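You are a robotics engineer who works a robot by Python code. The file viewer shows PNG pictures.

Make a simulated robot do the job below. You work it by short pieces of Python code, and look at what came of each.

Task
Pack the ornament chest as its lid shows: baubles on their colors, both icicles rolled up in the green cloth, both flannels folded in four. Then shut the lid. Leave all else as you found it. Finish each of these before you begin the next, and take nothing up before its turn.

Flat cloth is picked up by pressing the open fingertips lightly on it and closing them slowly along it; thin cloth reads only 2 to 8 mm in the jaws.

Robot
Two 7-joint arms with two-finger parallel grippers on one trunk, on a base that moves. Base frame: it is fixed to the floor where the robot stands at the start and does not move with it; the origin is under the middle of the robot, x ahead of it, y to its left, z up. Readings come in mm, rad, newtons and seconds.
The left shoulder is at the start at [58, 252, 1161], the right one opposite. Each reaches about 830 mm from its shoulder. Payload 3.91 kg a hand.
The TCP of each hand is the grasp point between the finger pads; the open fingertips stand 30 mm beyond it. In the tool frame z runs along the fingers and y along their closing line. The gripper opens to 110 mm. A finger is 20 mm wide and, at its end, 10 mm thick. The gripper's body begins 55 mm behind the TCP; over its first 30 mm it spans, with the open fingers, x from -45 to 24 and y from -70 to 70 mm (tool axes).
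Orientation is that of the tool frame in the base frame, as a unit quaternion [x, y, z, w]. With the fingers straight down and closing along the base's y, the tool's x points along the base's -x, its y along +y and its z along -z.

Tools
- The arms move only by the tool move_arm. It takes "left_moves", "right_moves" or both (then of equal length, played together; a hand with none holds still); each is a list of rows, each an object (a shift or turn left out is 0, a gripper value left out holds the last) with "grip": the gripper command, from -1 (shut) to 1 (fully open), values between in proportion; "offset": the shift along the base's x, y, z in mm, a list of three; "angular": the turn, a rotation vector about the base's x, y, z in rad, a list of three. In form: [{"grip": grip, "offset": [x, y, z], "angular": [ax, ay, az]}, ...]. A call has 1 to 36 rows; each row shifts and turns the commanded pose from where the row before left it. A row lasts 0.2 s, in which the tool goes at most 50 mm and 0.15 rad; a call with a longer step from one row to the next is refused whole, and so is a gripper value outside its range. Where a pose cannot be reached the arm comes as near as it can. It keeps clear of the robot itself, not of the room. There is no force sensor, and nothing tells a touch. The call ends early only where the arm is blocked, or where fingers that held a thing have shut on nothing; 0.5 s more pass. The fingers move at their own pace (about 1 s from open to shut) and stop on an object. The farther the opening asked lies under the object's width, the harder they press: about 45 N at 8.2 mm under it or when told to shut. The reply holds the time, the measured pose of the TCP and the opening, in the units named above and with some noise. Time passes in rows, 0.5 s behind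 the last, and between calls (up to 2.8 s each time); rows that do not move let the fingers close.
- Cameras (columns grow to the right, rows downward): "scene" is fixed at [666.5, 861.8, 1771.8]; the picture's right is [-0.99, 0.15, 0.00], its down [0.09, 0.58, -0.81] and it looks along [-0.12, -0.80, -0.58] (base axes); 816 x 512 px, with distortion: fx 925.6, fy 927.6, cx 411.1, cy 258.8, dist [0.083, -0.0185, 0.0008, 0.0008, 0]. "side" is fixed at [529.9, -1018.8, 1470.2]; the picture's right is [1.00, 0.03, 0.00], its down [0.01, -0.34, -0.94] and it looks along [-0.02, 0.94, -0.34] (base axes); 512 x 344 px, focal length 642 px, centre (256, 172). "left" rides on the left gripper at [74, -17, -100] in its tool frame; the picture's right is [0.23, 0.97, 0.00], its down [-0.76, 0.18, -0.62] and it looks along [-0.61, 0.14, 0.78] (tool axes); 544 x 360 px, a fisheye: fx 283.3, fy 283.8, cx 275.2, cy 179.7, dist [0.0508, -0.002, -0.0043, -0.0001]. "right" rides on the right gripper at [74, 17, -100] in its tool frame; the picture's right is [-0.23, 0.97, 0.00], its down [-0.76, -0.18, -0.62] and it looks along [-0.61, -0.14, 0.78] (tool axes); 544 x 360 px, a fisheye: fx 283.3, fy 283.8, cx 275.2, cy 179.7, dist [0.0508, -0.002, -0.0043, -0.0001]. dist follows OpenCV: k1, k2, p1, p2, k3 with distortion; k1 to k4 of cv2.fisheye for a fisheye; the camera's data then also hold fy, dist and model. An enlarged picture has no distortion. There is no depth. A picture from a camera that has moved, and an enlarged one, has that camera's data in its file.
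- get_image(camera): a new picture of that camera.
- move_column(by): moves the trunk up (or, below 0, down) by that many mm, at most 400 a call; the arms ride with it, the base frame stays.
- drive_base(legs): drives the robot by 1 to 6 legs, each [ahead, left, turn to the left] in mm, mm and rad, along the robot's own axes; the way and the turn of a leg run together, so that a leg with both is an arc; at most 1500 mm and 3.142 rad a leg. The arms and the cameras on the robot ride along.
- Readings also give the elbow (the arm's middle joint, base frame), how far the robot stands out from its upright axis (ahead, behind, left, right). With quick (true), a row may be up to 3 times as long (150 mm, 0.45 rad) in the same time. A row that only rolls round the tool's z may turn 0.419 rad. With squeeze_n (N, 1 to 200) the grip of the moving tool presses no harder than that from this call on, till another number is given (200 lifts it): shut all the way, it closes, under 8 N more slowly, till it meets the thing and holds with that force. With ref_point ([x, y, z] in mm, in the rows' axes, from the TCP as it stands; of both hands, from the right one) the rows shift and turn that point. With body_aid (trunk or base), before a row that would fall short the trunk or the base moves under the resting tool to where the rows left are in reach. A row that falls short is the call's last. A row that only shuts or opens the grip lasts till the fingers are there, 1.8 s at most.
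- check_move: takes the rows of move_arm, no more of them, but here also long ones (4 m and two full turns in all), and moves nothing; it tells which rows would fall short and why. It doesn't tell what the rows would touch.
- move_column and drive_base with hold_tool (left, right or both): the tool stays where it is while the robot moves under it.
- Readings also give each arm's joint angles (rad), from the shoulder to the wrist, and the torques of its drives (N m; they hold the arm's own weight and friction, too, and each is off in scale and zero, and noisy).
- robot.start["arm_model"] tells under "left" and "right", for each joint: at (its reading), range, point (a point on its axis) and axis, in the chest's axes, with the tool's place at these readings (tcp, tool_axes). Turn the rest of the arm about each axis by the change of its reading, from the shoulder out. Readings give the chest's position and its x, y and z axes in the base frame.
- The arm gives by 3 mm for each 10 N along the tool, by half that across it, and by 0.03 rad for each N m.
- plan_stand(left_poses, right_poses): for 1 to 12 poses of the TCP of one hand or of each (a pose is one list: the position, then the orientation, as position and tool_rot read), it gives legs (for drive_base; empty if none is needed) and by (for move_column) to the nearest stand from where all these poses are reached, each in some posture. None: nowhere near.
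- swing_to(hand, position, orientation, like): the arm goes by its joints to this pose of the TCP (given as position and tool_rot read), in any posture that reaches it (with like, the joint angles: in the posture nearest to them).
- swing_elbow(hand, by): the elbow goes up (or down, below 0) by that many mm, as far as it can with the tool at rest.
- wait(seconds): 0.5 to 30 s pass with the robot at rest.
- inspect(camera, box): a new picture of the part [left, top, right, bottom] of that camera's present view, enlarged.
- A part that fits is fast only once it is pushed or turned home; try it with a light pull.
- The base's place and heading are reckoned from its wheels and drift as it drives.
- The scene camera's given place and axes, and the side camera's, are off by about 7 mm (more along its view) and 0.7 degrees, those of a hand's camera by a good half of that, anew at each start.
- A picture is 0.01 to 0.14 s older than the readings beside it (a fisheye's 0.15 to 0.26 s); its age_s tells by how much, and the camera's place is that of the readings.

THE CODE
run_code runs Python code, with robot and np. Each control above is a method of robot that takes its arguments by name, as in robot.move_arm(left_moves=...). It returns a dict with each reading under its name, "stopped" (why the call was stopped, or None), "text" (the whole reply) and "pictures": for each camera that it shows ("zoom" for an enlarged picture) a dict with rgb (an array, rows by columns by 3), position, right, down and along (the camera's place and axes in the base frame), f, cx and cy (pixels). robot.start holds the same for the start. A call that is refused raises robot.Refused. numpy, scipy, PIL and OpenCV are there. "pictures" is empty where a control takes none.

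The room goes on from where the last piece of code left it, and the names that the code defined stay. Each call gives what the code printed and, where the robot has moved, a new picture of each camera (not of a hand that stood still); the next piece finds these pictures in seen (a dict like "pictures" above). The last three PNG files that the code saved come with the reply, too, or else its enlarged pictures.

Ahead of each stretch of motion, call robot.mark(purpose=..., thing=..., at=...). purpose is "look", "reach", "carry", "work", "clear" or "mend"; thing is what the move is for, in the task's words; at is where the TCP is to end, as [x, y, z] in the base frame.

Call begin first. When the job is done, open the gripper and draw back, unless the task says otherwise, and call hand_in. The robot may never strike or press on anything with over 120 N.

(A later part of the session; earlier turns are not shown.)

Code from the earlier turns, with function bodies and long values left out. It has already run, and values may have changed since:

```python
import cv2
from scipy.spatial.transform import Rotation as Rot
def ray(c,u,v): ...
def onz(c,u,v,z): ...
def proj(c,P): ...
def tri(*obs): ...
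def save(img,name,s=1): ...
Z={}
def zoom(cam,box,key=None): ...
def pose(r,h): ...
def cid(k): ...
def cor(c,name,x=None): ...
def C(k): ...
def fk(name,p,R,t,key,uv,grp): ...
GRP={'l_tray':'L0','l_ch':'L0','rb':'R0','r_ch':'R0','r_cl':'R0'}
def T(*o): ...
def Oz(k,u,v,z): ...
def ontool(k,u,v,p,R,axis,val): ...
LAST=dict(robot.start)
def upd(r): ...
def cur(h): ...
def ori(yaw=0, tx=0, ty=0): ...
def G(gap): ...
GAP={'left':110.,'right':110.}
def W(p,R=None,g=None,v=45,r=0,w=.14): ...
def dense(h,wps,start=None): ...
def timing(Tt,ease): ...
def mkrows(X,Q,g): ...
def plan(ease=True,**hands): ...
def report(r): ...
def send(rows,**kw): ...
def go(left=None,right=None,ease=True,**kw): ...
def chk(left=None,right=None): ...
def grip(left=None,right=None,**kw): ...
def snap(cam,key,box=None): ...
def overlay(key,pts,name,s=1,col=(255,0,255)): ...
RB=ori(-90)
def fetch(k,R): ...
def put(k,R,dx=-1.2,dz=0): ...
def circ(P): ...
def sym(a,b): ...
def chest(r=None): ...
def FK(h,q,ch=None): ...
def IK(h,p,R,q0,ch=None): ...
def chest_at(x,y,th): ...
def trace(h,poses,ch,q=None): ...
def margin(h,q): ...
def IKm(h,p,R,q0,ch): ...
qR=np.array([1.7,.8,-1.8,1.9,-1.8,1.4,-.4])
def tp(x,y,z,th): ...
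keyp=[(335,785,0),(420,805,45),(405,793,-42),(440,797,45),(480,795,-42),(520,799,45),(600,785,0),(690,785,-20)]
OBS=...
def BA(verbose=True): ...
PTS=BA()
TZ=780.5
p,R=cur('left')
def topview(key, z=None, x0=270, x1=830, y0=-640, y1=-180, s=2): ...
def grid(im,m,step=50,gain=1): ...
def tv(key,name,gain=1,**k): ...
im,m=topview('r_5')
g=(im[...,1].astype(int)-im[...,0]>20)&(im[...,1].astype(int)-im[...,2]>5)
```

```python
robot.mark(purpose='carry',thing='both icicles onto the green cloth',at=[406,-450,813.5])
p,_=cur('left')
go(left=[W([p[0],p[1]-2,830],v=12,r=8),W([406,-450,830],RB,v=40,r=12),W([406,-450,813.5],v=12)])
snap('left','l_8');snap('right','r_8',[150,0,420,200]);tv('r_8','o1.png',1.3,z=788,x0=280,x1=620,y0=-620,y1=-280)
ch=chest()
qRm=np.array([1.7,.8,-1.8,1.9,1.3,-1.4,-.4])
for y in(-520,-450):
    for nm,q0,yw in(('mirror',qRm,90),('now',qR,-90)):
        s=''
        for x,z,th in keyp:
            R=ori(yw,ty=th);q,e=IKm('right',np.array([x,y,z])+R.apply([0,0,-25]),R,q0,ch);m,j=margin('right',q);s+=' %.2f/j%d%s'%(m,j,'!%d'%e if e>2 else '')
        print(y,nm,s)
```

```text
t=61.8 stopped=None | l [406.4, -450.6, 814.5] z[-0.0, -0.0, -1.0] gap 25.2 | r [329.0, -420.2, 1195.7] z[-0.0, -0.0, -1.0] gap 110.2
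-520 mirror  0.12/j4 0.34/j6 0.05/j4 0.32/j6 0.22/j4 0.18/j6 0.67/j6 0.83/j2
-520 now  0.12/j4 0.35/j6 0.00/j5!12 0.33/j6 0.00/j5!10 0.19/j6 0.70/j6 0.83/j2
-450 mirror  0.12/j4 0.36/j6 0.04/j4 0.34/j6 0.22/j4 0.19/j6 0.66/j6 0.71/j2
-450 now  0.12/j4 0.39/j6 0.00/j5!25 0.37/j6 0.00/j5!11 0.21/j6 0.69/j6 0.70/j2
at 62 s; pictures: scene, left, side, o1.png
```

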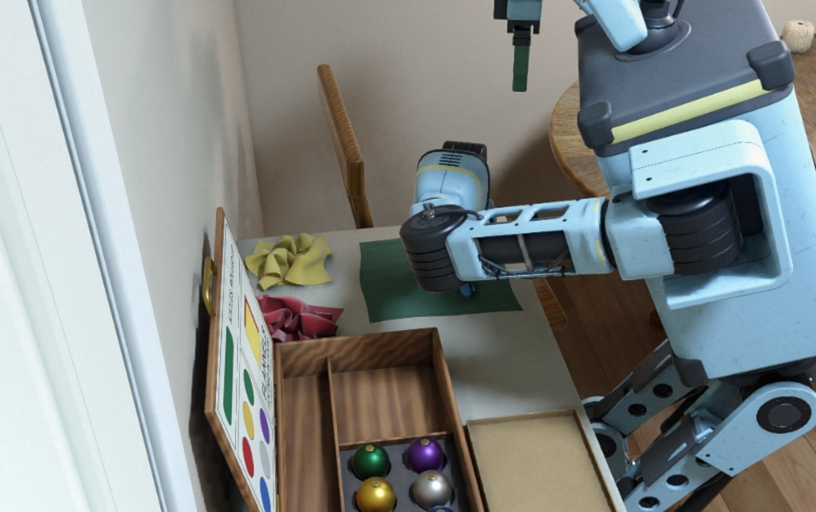

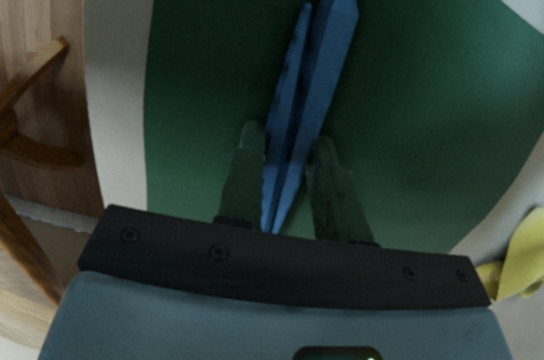

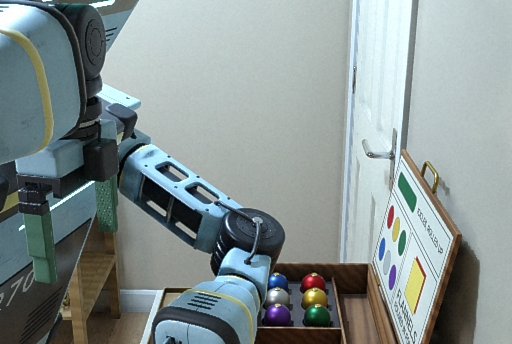

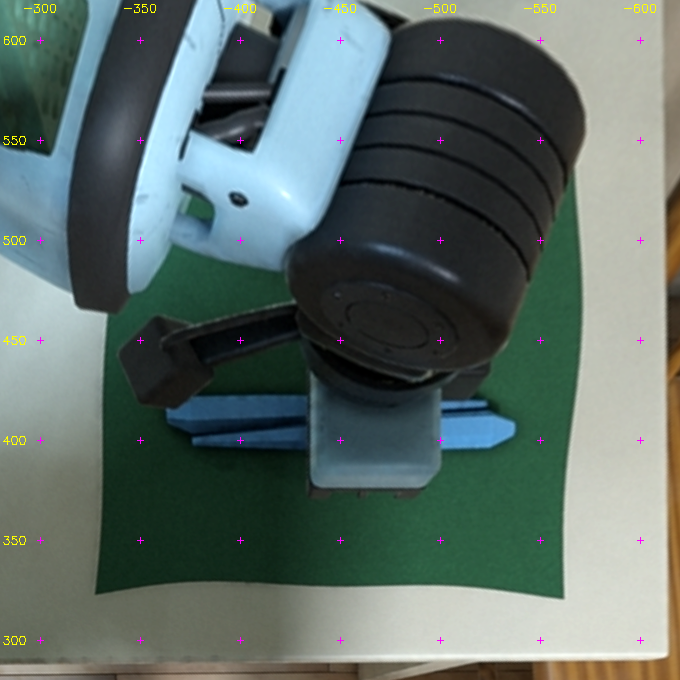

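```python
robot.mark(purpose='clear',thing='both icicles',at=[352,-372,835])
grip(left=36)
p,_=cur('left')
robot.mark(purpose='reach',thing='near edge of the green cloth',at=[352,-372,809])
go(left=[W([p[0],p[1],852],v=25,r=15),W([353,-372,852],RB,26,r=10),W([352,-372,832],v=25)])
RM=ori(90)
q,e=IKm('right',np.array([349,-535,900.]),RM,qRm,chest());print(q.round(2),e)
q0=np.array(LAST['right_joint angles'])
for t in np.linspace(0,1,7):
    a,b,pp=FK('right',q0+(q-q0)*t);print((a+b.apply([0,0,30])).round(),pp[5].round(),pp[3].round())
print([x.round().tolist() for x in FK('left',LAST['left_joint angles'])[2]])
```

```text
t=62.7 stopped=None | l [406.4, -450.4, 814.7] z[0.0, -0.0, -1.0] gap 36.4 | r [329.0, -420.3, 1195.7] z[-0.0, -0.01, -1.0] gap 110.2
t=64.5 stopped=None | l [351.4, -371.8, 831.4] z[-0.0, -0.0, -1.0] gap 27.4 | r [329.1, -420.4, 1195.8] z[-0.0, -0.01, -1.0] gap 110.2
[ 1.87  1.09 -1.73  2.47  1.32 -1.45 -0.43] 0.21719251710899365
[ 329. -421. 1166.] [ 329. -420. 1386.] [ 270. -716. 1323.]
[ 280. -323. 1176.] [ 358. -445. 1341.] [ 272. -736. 1287.]
[ 314. -264. 1240.] [ 376. -468. 1292.] [ 267. -754. 1251.]
[ 429. -274. 1251.] [ 385. -489. 1240.] [ 256. -769. 1217.]
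[ 527. -347. 1145.] [ 383. -508. 1187.] [ 241. -781. 1185.]
[ 501. -445.  978.] [ 371. -523. 1137.] [ 220. -791. 1157.]
[ 349. -535.  870.] [ 349. -535. 1090.] [ 195. -799. 1134.]
[[206.0, -62.0, 1161.0], [224.0, 6.0, 1161.0], [314.0, -20.0, 1125.0], [512.0, -109.0, 1037.0], [476.0, -204.0, 1024.0], [352.0, -372.0, 1021.0], [352.0, -372.0, 966.0]]
at 64 s; pictures: scene, left, side
```

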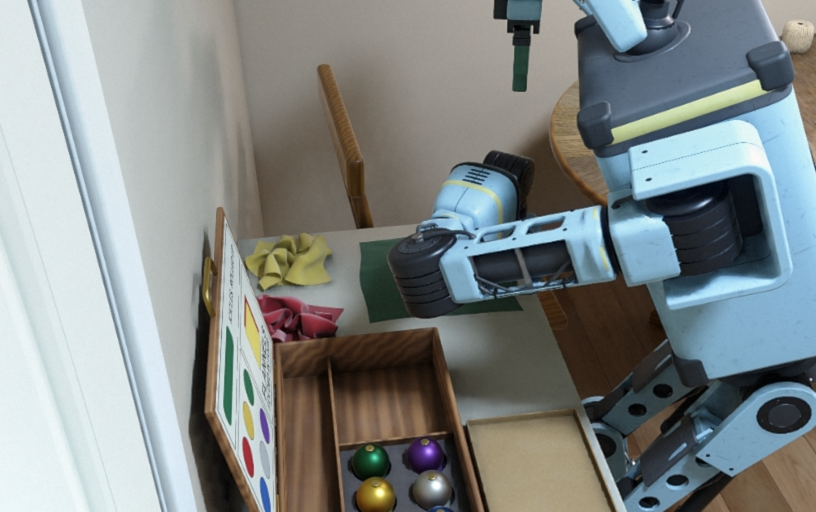

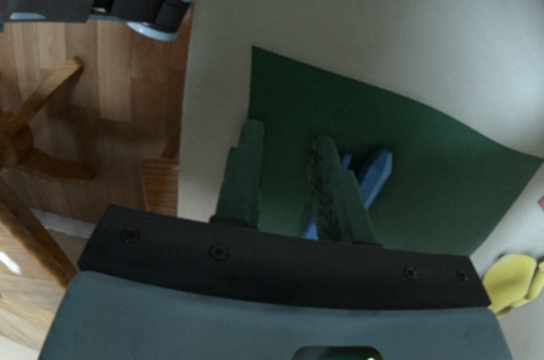

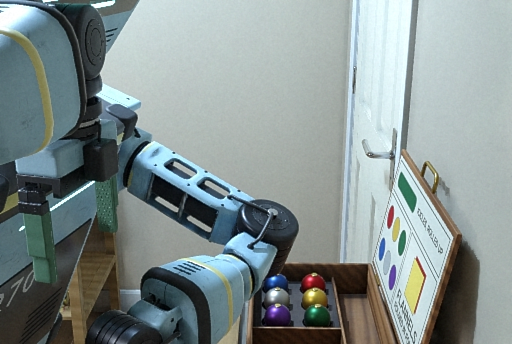

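```python
snap('right','r_9',[150,0,420,200])
robot.mark(purpose='reach',thing='near edge of the green cloth',at=[349,-528,809])
r=upd(robot.swing_to(hand='right',position=[349,-535,900],orientation=RM.as_quat().tolist(),like=q.tolist()));report(r);print(r['right_joint angles'])
go(right=[W([349,-528,832],RM,27,v=40)])
snap('right','r_10');snap('left','l_10')
tv('r_10','o1.png',1.5,x0=280,x1=620,y0=-620,y1=-280);tv('l_10','o2.png',2,x0=280,x1=620,y0=-620,y1=-280)
print(LAST['right_joint angles'],LAST['right_joint torques'],LAST['left_joint torques'])
```

```text
t=69.7 stopped=None | l [351.4, -371.9, 831.7] z[-0.0, -0.0, -1.0] gap 27.4 | r [348.8, -534.9, 899.7] z[0.0, 0.0, -1.0] gap 110.2
[1.929, 1.089, -1.792, 2.473, 1.326, -1.421, -0.428]
t=70.9 stopped=None | l [351.3, -372.0, 831.7] z[-0.0, -0.0, -1.0] gap 27.4 | r [348.9, -527.9, 831.9] z[-0.0, 0.0, -1.0] gap 27.4
[1.766, 1.025, -1.868, 2.384, 1.122, -1.332, -0.391] [11.28, 1.61, 5.54, 4.05, 0.02, -0.06, 0.05] [13.58, -2.3, 6.03, 3.18, 0.08, -0.01, 0.0]
at 71 s; pictures: scene, right, side, o1.png, o2.png
```

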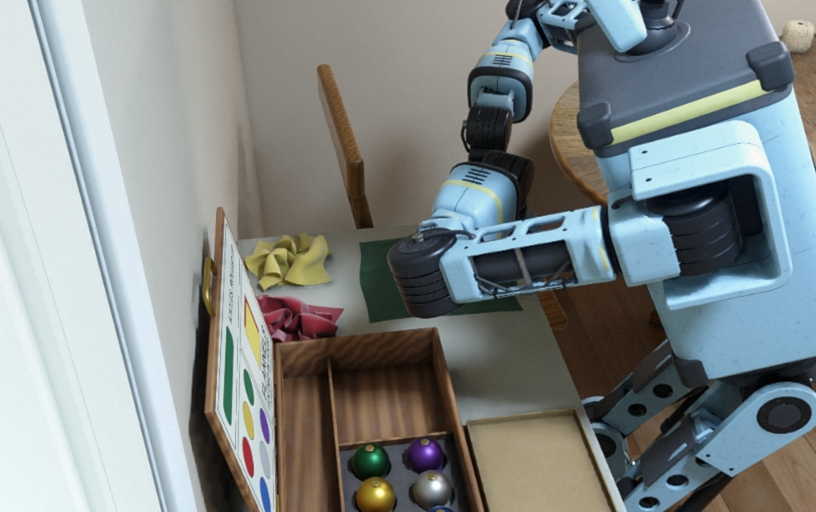

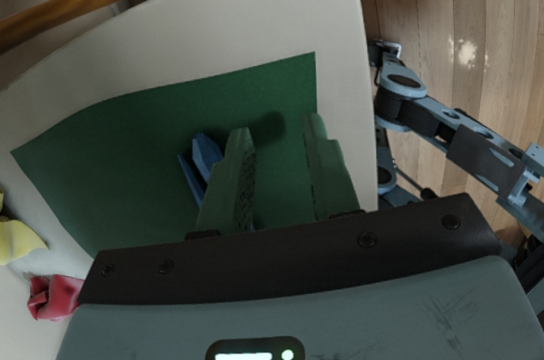

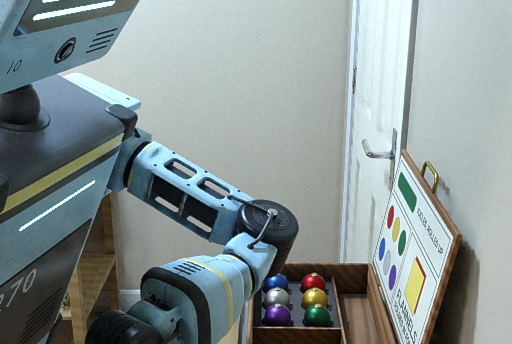

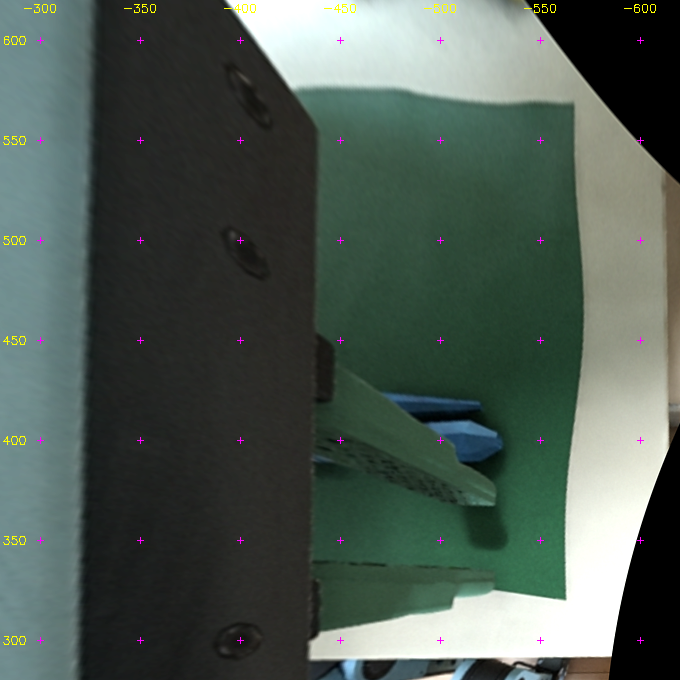

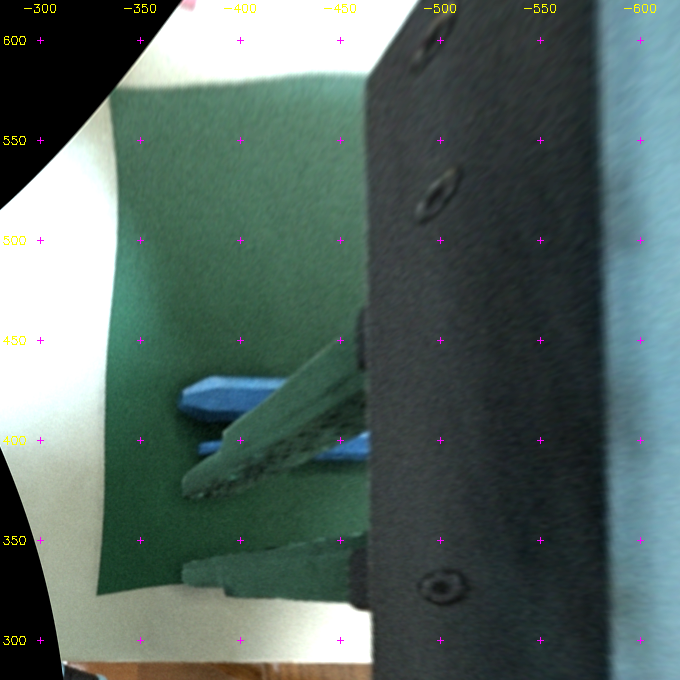

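```python
def corner(key,u,v,win=5):
    g=cv2.cvtColor(np.ascontiguousarray(Z[key]['rgb']).astype(np.uint8),cv2.COLOR_RGB2GRAY)
    p=np.array([[[u,v]]],np.float32);cv2.cornerSubPix(g,p,(win,win),(-1,-1),(3,40,.01));return [float(a) for a in p[0,0]]
new=[('r_10','g_nr',315,52),('r_10','g_fr',10,152),('l_10','g_nl',252,45),('l_10','g_fl',543,159)]
for k,n,u,v in new:
    uv=corner(k,u,v) if u<540 else [u,v];print(k,n,uv,proj(C(k),PTS[n]).round(1));OBS.append((k,n,*uv))
OBS+=[('l_6','i1tip',280.5,211),('l_6','i2head',233,220)]
GRP.update(r_10='R10',l_10='L10',l_6='L6')
# refine earlier cloth corners to sub-pixel
for i,o in enumerate(OBS):
    if o[1].startswith('g_') and o[0] in('r_5','l_5','sc_cl','r_cl'): OBS[i]=(o[0],o[1],*corner(o[0],o[2],o[3]))
PTS=BA()
```

```text
r_10 g_nr [314.3496398925781, 50.8182373046875] [[309.4  49.4]]
r_10 g_fr [9.112292289733887, 151.6194610595703] [[ -0.2 151.7]]
l_10 g_nl [250.83206176757812, 44.40129089355469] [[257.9  42.8]]
l_10 g_fl [543, 159] [[550.3 160.8]]
  res r_ch c_nr [-2.2 -0.5 -1.4]
  res r_5b c_nr [3.9 1.2 2.4]
drift [ 0.5443 -1.4303  0.0015]
scene [ 1.6  5.8 10.4] [ 0.16 -1.21  0.03]
side [-2.6 -0.9  2.3] [ 0.38 -0.01 -0.04]
left [-6.9 -2.9 -2.5] [ 0.44  0.47 -0.12]
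right [-1.9  0.4 -1.2] [-0.05 -0.12  0.51]
L0 [-0.3  0.2 -2.8] [0.17 0.21 0.12]
L1 [-0.6 -0.3 -0.5] [-0.07  0.05 -0.01]
L10 [1.2 2.2 1.5] [ 0.04 -0.07  0.08]
L5 [-1.7  0.9 -0.1] [0.05 0.08 0.03]
L6 [-0.1 -0.2  0.1] [-0.01  0.   -0.01]
R0 [ 0.9  0.  -0.1] [ 0.11 -0.03 -0.14]
R10 [ 0.8 -2.6  2.2] [-0.04 -0.09 -0.06]
R5 [ 0.1 -0.2  0.2] [ 0.11 -0.08 -0.15]
c_nl [488.8 164.8 852.2]
c_nr [ 489.5 -220.9  850.5]
cap_blue [424.6  41.7 834.1]
cap_gold [424.2 115.2 833.6]
cap_green [351.1  41.7 834.2]
cap_purple [342.  116.1 833.7]
cap_red [424.7 -31.8 834. ]
cap_silver [351.3 -31.9 833.9]
dj [654.7 -28.5 822.2]
g_fl [ 583.3 -332.6  779.2]
g_fr [ 580.  -569.6  779.3]
g_nl [ 323.6 -326.3  779.4]
g_nr [ 320.5 -564.9  779.4]
h_r [ 788.4  -57.9 1126.8]
hf_r [ 783.5  -65.6 1099. ]
i1head [ 413.8 -102.4  789.3]
i1tip [ 413.8 -262.1  783.6]
i2head [ 379.3 -274.7  788.7]
i2tip [ 377.8 -116.2  782.8]
red_c [ 622.5 -376.1  779.4]
t_nl [289.4 174.8 777.4]
t_nr [ 291.1 -617.6  777.4]
w_g [613.5   7.  811.4]
w_p [538.4   6.8 811.7]
w_r [613.1 126.3 810.7]
w_s [538.2  65.5 812.3]
w_y [613.1  66.2 812. ]
at 71 s; pictures: none, as the robot has not moved
```

```python
TZ=778.4
def jac(h,q):
    p0,R0,_=FK(h,q);J=np.zeros((6,7))
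    for i in range(7):
        d=np.array(q,float);d[i]+=1e-4;p,R,_=FK(h,d);J[:3,i]=(p-p0)/1e-4/1000;J[3:,i]=(R*R0.inv()).as_rotvec()/1e-4
    return J
def force(h,t0,t1=None):
    t1=np.array(LAST[h+'_joint torques']) if t1 is None else t1
    J=jac(h,LAST[h+'_joint angles'])[:3];w=np.array([1,1,1,1,4,4,4.])
    return (-np.linalg.lstsq(J.T*w[:,None],(t1-np.array(t0))*w,rcond=None)[0]).round(1)
def tq(h): return np.array(LAST[h+'_joint torques'])
go(left=[W([351,-372,811],RB,v=15)],right=[W([347,-528,811],RM,v=15)])
T0={h:tq(h) for h in('left','right')}
def nudge(**d):
    return send({h+'_moves':[dict(offset=list(map(float,o)))] for h,o in d.items()})
nudge(left=[0,0,-4],right=[0,0,-4]);print([force(h,T0[h]) for h in T0],[tq(h) for h in T0],T0)
```

```text
t=71.9 stopped=None | l [351.1, -372.2, 812.1] z[0.0, -0.0, -1.0] gap 24.5 | r [346.9, -528.0, 811.2] z[-0.0, 0.0, -1.0] gap 27.4
t=72.9 stopped=None | l [350.7, -372.5, 811.9] z[-0.0, -0.0, -1.0] gap 23.8 | r [347.1, -527.7, 810.9] z[0.0, -0.0, -1.0] gap 27.4
[array([0.5, 1.7, 8.3]), array([-0.6, -1.7,  9.7])] [array([10.94, -1.89,  2.96,  1.16, -0.19,  0.21,  0.03]), array([ 8.51,  1.17,  4.41,  3.47,  0.02,  0.32, -0.01])] {'left': array([13.18, -1.8 ,  4.79,  2.6 , -0.05, -0.02,  0.05]), 'right': array([ 1.119e+01,  1.700e+00,  6.260e+00,  4.130e+00,  5.000e-02,
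       -1.000e-02, -6.000e-02])}
at 73 s; pictures: scene, right, left, side
```

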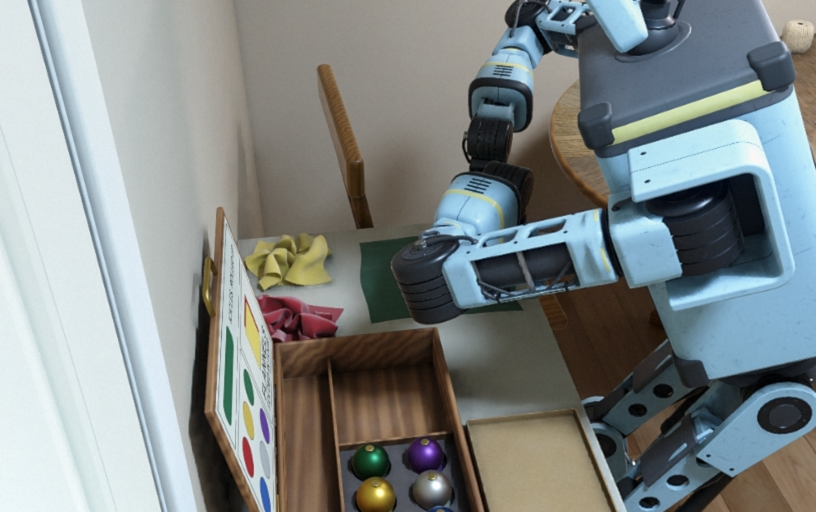

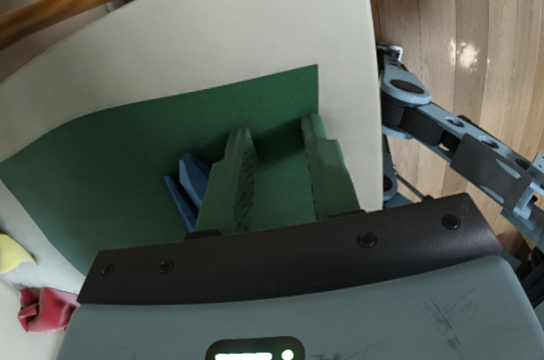

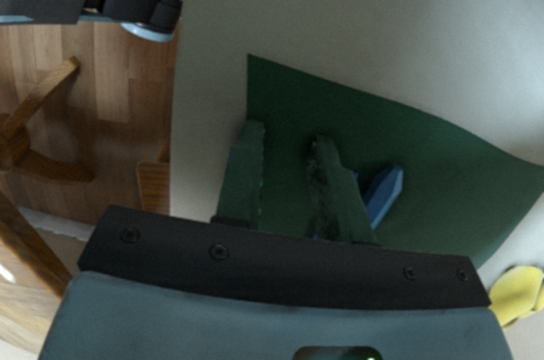

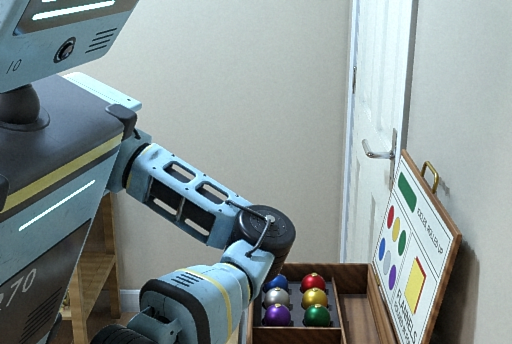

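```python
robot.mark(purpose='work',thing='pinch the near edge of the green cloth',at=[362,-372,811])
send({'left_moves':[dict(offset=[2,0,1],grip=G(20))],'right_moves':[dict(offset=[2,0,1],grip=G(23))]},squeeze_n=25)
print([force(h,T0[h]) for h in T0])
```

```text
t=73.6 stopped=None | l [351.3, -372.5, 811.9] z[-0.01, -0.01, -1.0] gap 19.1 | r [347.8, -527.9, 810.6] z[-0.0, -0.0, -1.0] gap 23.4
[array([-2.2, -0.3,  6.5]), array([-3. , -0.5, 11.1])]
at 74 s; pictures: scene, right, left, side
```

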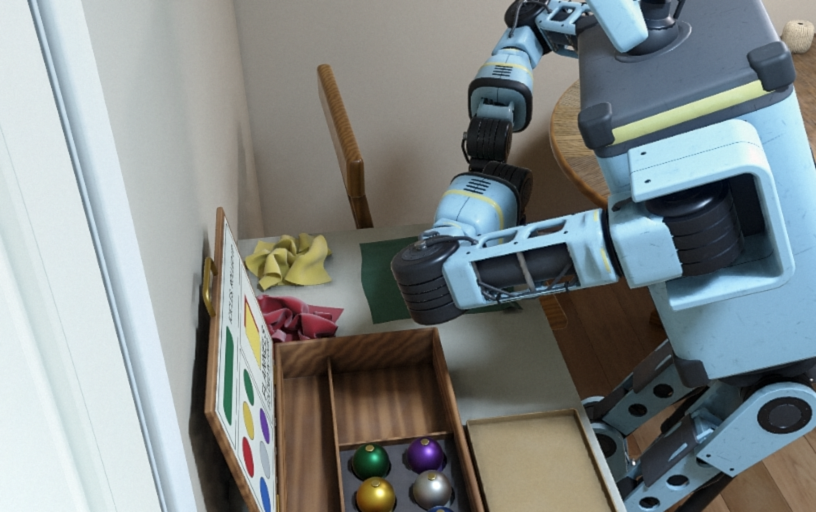

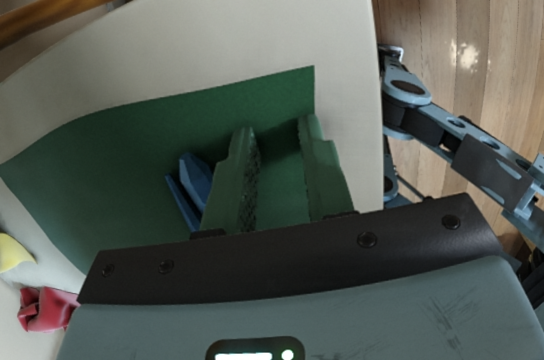

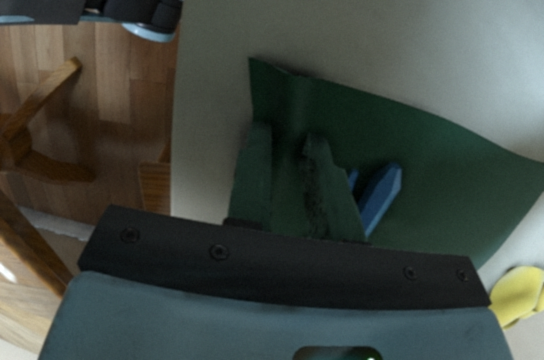

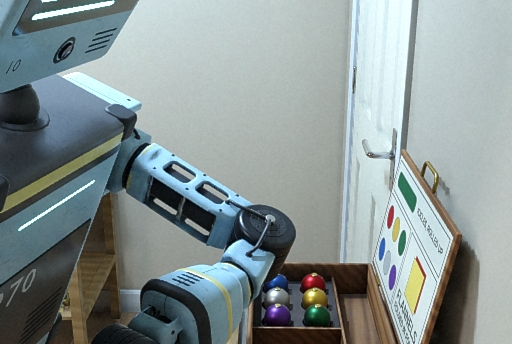

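```python
CMD={'left':(np.array([353,-372,808.]),RB),'right':(np.array([349,-528,808.]),RM)}
def send(rows,**kw):
    n=len(next(iter(rows.values())))
    for i in range(0,n,36):
        r=upd(robot.move_arm(**{k:v[i:i+36] for k,v in rows.items()},**kw))
        for k,v in rows.items():
            h=k.split('_')[0];p,R=CMD[h]
            for w in v[i:i+36]:
                p=p+np.array(w.get('offset',[0,0,0]));R=Rot.from_rotvec(w.get('angular',[0,0,0]))*R
                if 'grip' in w: GAP[h]=55*(w['grip']+1)
            CMD[h]=(p,R)
        report(r)
        if r['stopped']:
            for h in CMD: CMD[h]=cur(h)
            print(r['text']);raise RuntimeError('stopped')
    return r
def sync(*hs):
    for h in hs or CMD: CMD[h]=cur(h)
_dense=dense
def dense(h,wps,start=None): return _dense(h,wps,start or CMD[h])
send({'left_moves':[dict(offset=[1.6,0,.1],grip=G(g)) for g in(16.5,13,9,5,0)]+[dict(offset=[0,0,.05],grip=-1)]*2,
      'right_moves':[dict(offset=[2,0,.2],grip=G(g)) for g in(19,15,11,6,0)]+[dict(offset=[0,0,.05],grip=-1)]*2},squeeze_n=25)
print([force(h,T0[h]) for h in T0])
def both(key,box_l=[120,0,450,260],box_r=[100,0,430,260],gain=1.8):
    a=snap('left','l_'+key,box_l)['rgb'];b=snap('right','r_'+key,box_r)['rgb']
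    im=np.hstack([a,b]).astype(float);save(255*np.clip(im/255*gain,0,1)**.8,'o1.png')
both('11')
```

```text
t=75.4 stopped=None | l [360.4, -372.7, 811.8] z[-0.0, -0.0, -1.0] gap 1.8 | r [359.0, -528.1, 810.9] z[0.0, -0.0, -1.0] gap 1.8
[array([-1.1,  0.3,  3.3]), array([-1.3, -0.1,  3.4])]
at 75 s; pictures: scene, right, left, side, o1.png
```

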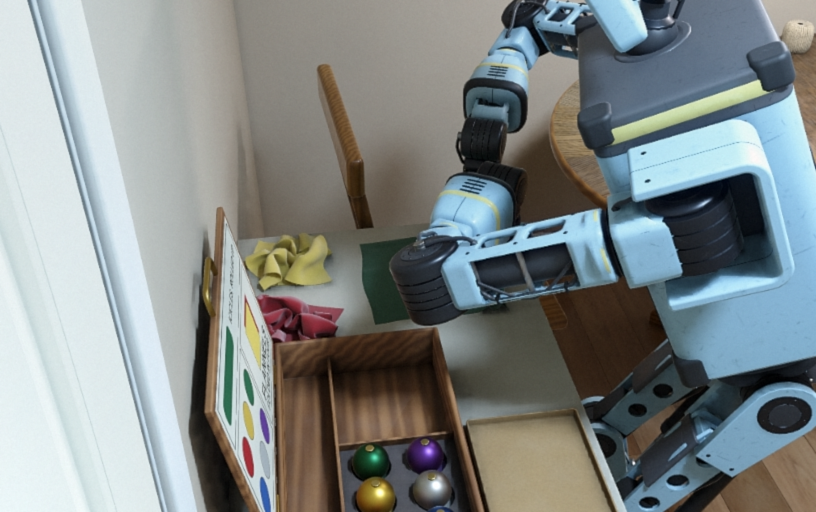

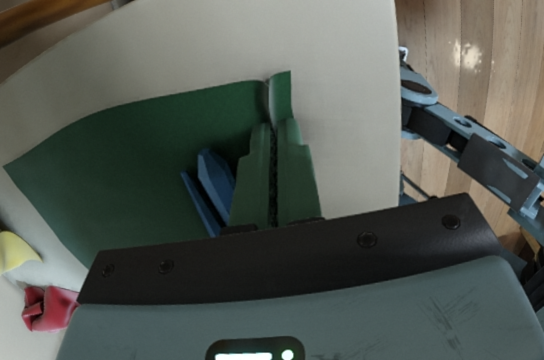

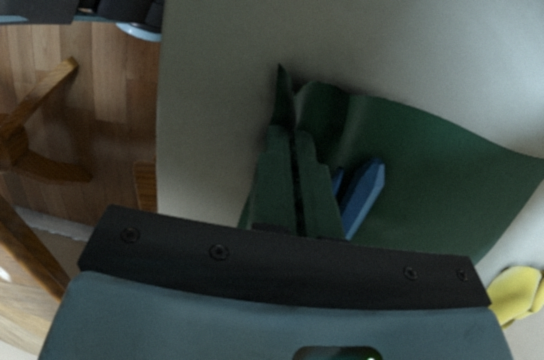

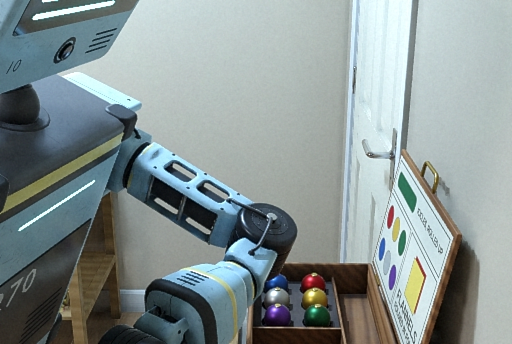

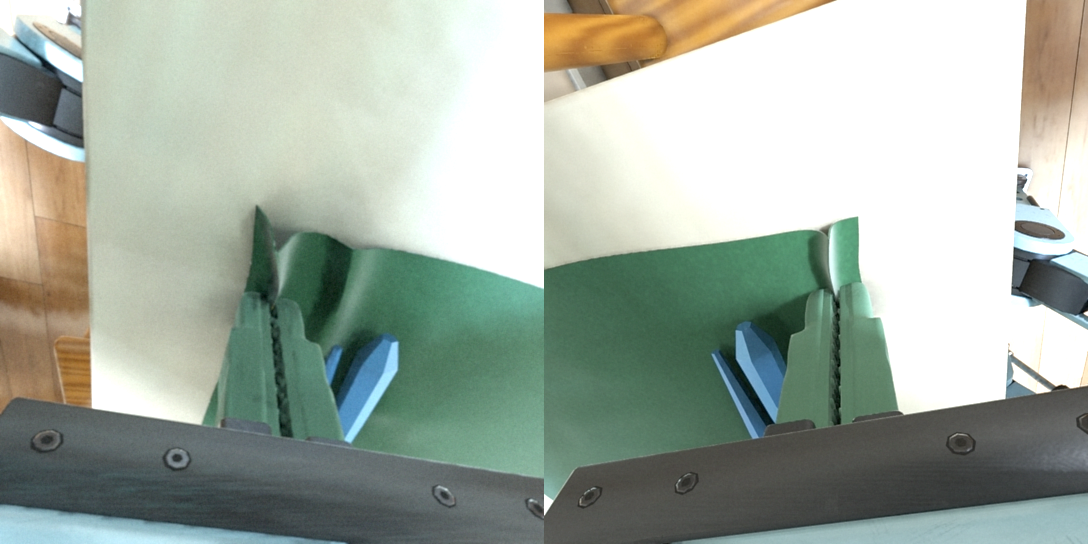

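```python
YAW={'left':-90,'right':90}
def TW(h,x,y,z,th=0,g=None,v=12,r=6,d=30,tx=0,yaw=None,w=.14):
    R=ori(YAW[h] if yaw is None else yaw,tx=tx,ty=th);return W(np.array([x,y,z],float)-R.apply([0,0,d]),R,g,v,r,w)
arc=[(366,798,5),(378,811,15),(394,818,27),(410,817,38),(423,809,45)]
robot.mark(purpose='work',thing='fold the edge of the green cloth over the icicles',at=[444,-372,830])
go(left=[TW('left',x,-371,z,t) for x,z,t in arc],right=[TW('right',x-1,-529,z-1,t) for x,z,t in arc])
both('12',gain=1.5)
```

```text
t=77.9 stopped=None | l [443.9, -370.5, 830.7] z[-0.7, -0.0, -0.71] gap 1.8 | r [443.1, -529.3, 830.0] z[-0.7, -0.0, -0.71] gap 1.8
at 78 s; pictures: scene, right, left, side, o1.png
```

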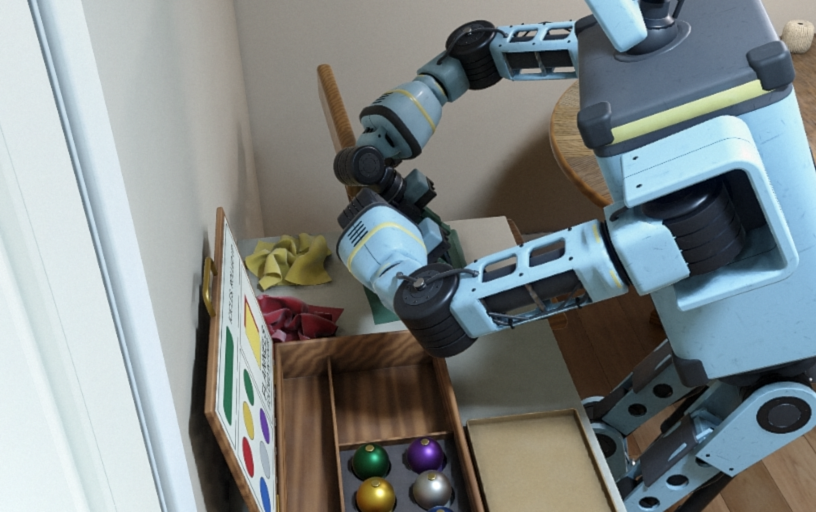

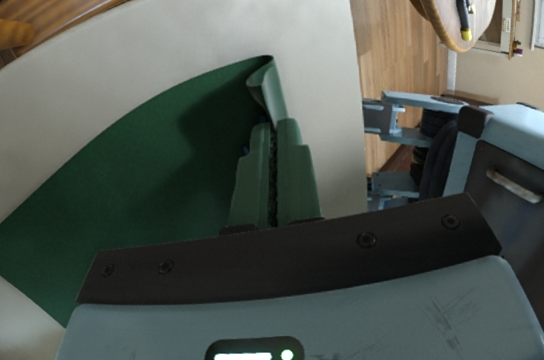

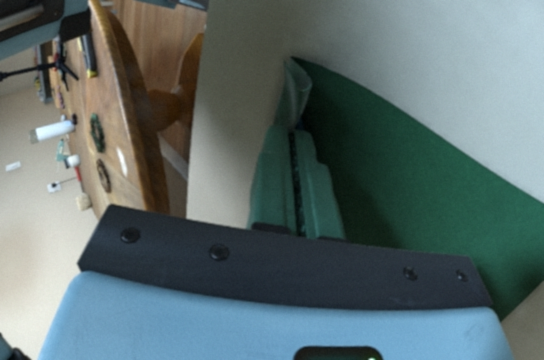

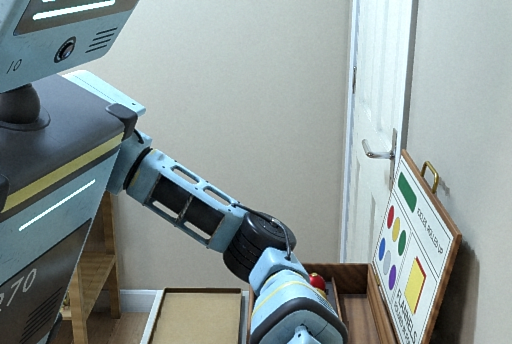

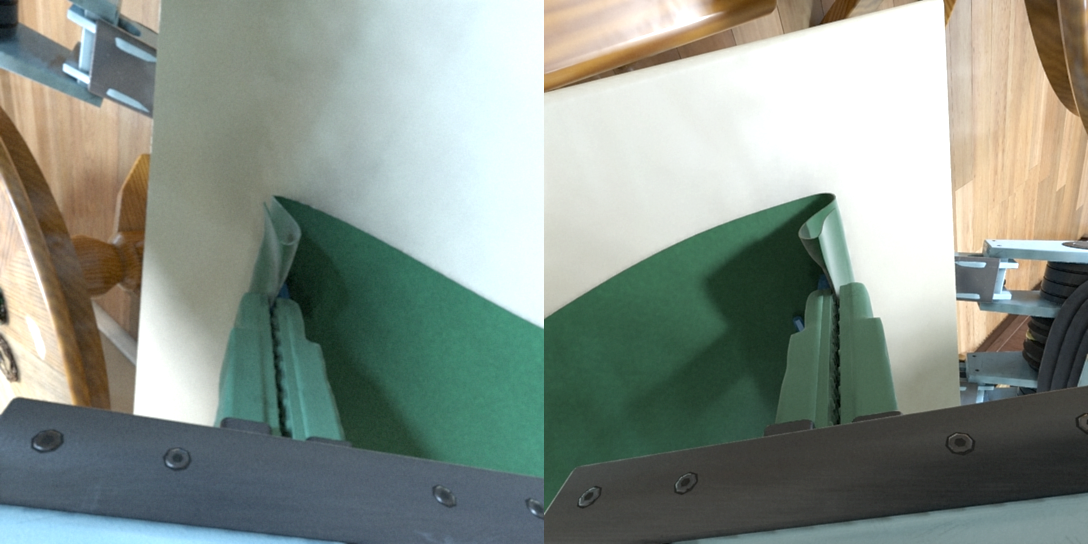

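```python
both('12b',[230,30,370,170],[190,30,330,170],gain=1.8)
for k,uv in [('l_12',(274,196)),('l_12',(283,290)),('r_12',(833-544,196)),('r_12',(823-544,283)),('r_12',(797-544,321))]:
    print(k,uv,Oz(k,*uv,782),Oz(k,*uv,790))
snap('scene','sc_12',[400,200,520,330]);save(Z['sc_12']['rgb'],'o2.png')
```

```text
l_12 (274, 196) [ 390.2 -333.6  782. ] [ 396.4 -331.3  790. ]
l_12 (283, 290) [ 410.  -370.4  782. ] [ 415. -366.  790.]
r_12 (289, 196) [ 388.8 -561.3  782. ] [ 395.8 -563.8  790. ]
r_12 (279, 283) [ 407.4 -527.5  782. ] [ 413.2 -532.1  790. ]
r_12 (253, 321) [ 428.  -518.4  782. ] [ 432.6 -523.6  790. ]
at 78 s; pictures: o1.png, o2.png
```

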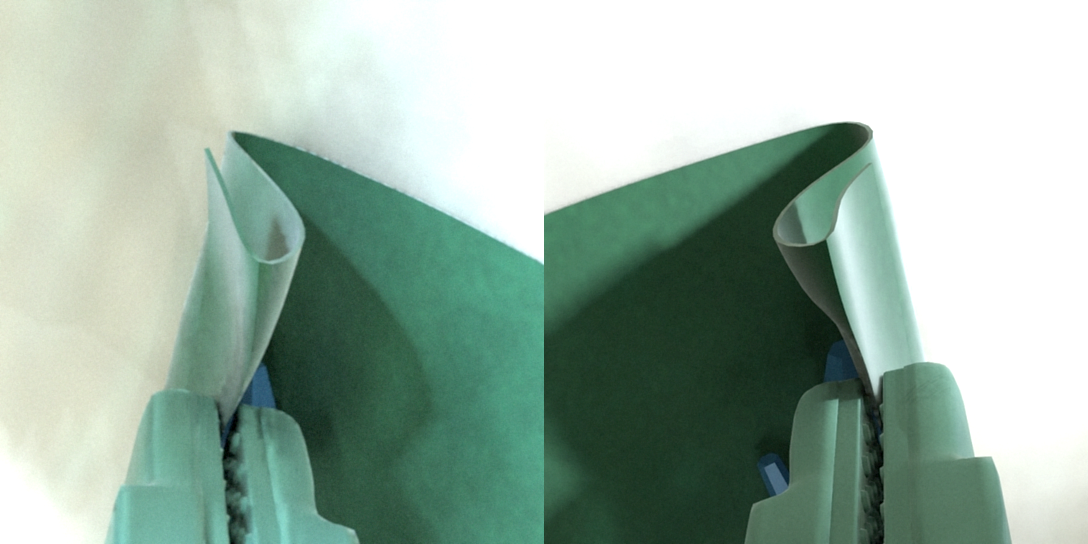

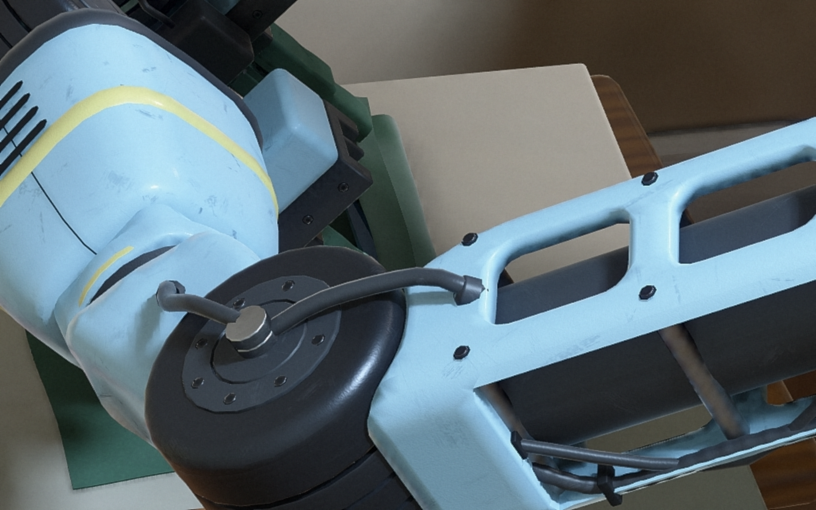

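```python
robot.mark(purpose='clear',thing='edge of the green cloth',at=[420,-385,860])
def two(fn,**k): return go(left=fn('left'),right=fn('right'),**k)
YS={'left':-371,'right':-529};DZ={'left':0,'right':-.8}
two(lambda h:[TW(h,427,YS[h],808+DZ[h],45,g=0,v=6),TW(h,424,YS[h],812+DZ[h],45,g=20,v=3)],ease=False)
YR={'left':-384,'right':-517}
two(lambda h:[TW(h,446,YS[h],826,42,g=24,v=14,r=10),TW(h,432,YR[h],836,10,g=44,v=25,r=10),TW(h,408,YR[h],826,-15,g=50,v=25)])
both('13',gain=1.5)
```

```text
t=78.9 stopped=None | l [445.9, -370.7, 833.0] z[-0.7, -0.0, -0.71] gap 20.5 | r [446.3, -529.3, 832.7] z[-0.7, -0.0, -0.71] gap 20.2
t=81.4 stopped=None | l [400.1, -383.9, 855.2] z[0.26, -0.0, -0.97] gap 49.3 | r [400.7, -517.1, 855.4] z[0.26, 0.0, -0.96] gap 49.3
at 81 s; pictures: scene, right, left, side, o1.png
```

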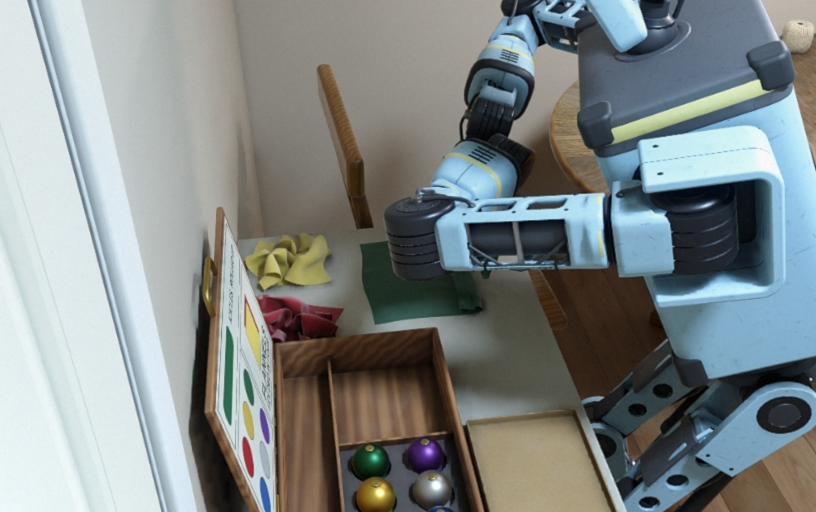

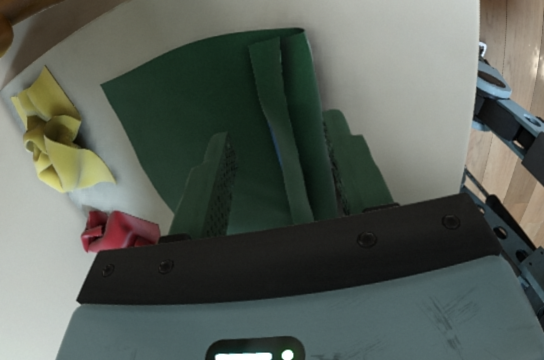

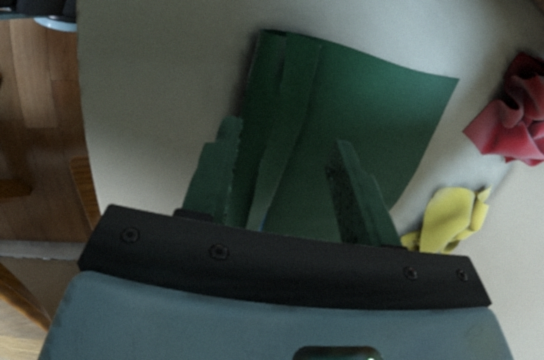

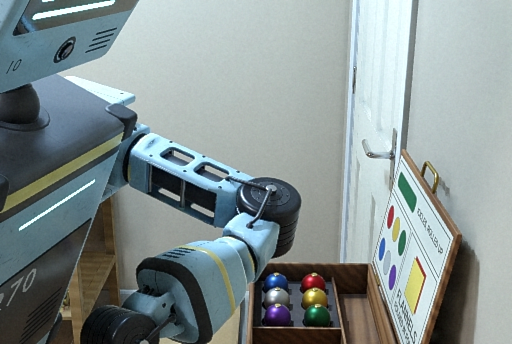

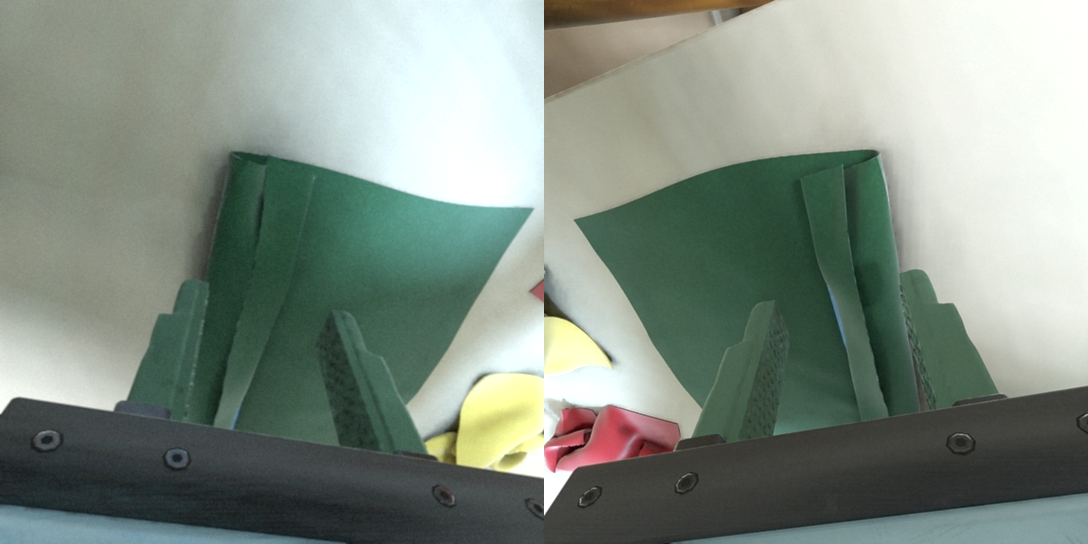

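```python
def tv2(key,z=790,x0=350,x1=610,gain=2,s=2.5):
    a,m=topview('l_'+key,z=z,x0=x0,x1=x1,y0=-480,y1=-300,s=s);b,m2=topview('r_'+key,z=z,x0=x0,x1=x1,y0=-600,y1=-420,s=s)
    save(np.hstack([grid(a,m,25,gain),grid(b,m2,25,gain)]),'o2.png')
tv2('13',z=793)
both('13b',[200,10,370,240],[200,10,370,240],gain=2.2)
snap('scene','sc_13',[430,260,510,330]);save(np.clip(Z['sc_13']['rgb']*1.6,0,255),'o3.png')
```

```text
at 81 s; pictures: o2.png, o1.png, o3.png
```

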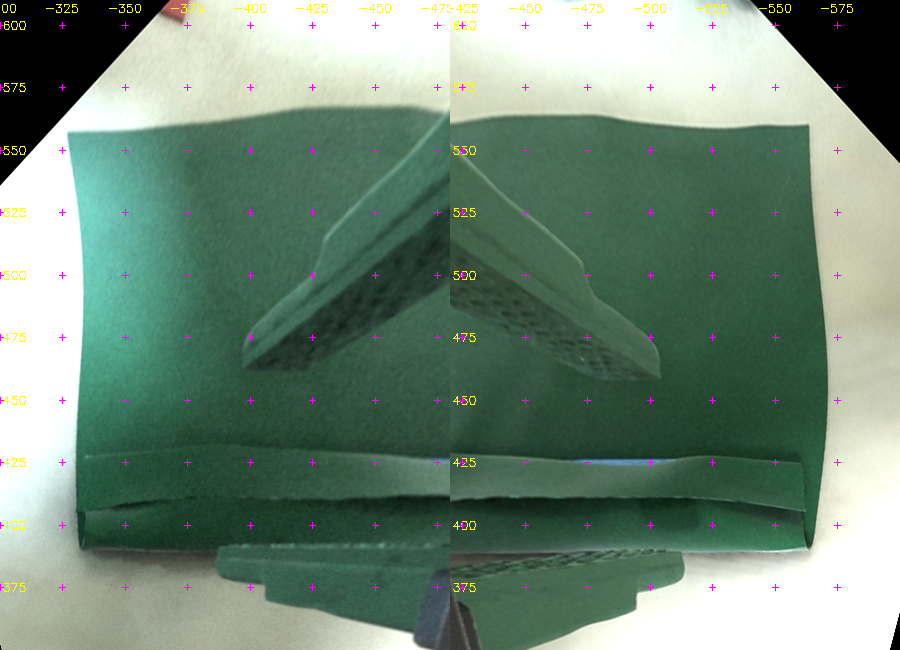

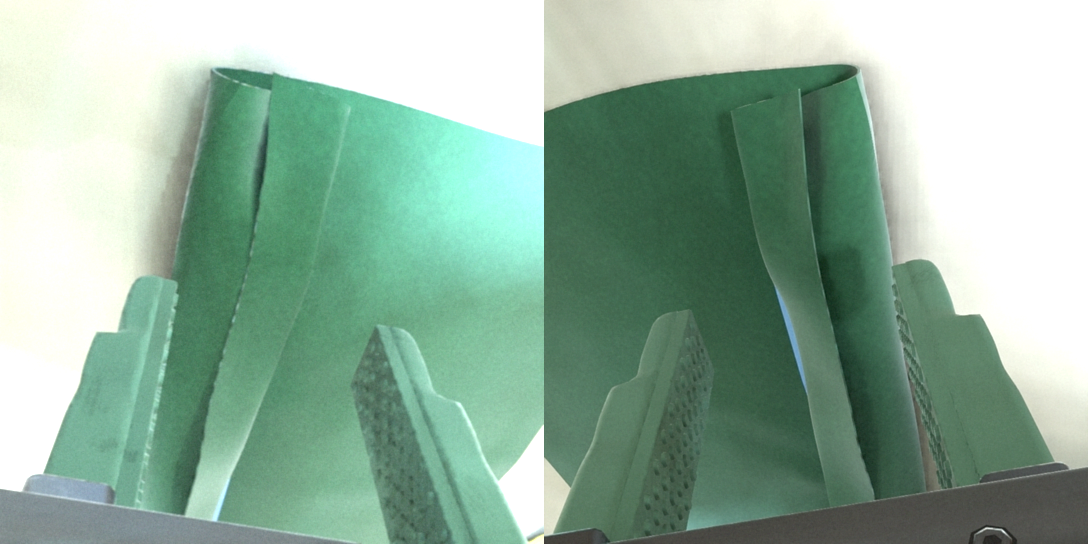

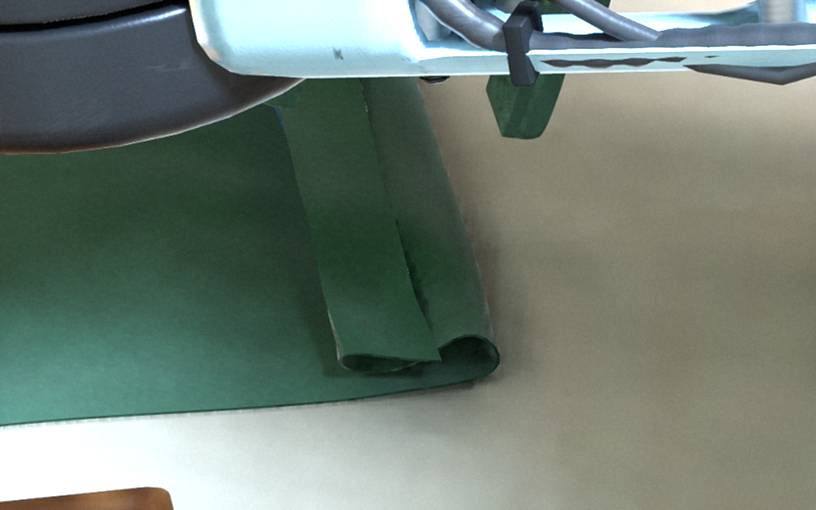

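```python
tv2('13',z=780,x0=480,x1=640)
im=Z['sc_0']['rgb'][140:250,325:400];save(im,'o1.png',6)
save(Z['r_5']['rgb'][310:500,30:220],'o3.png',4)
```

```text
at 81 s; pictures: o2.png, o1.png, o3.png
```

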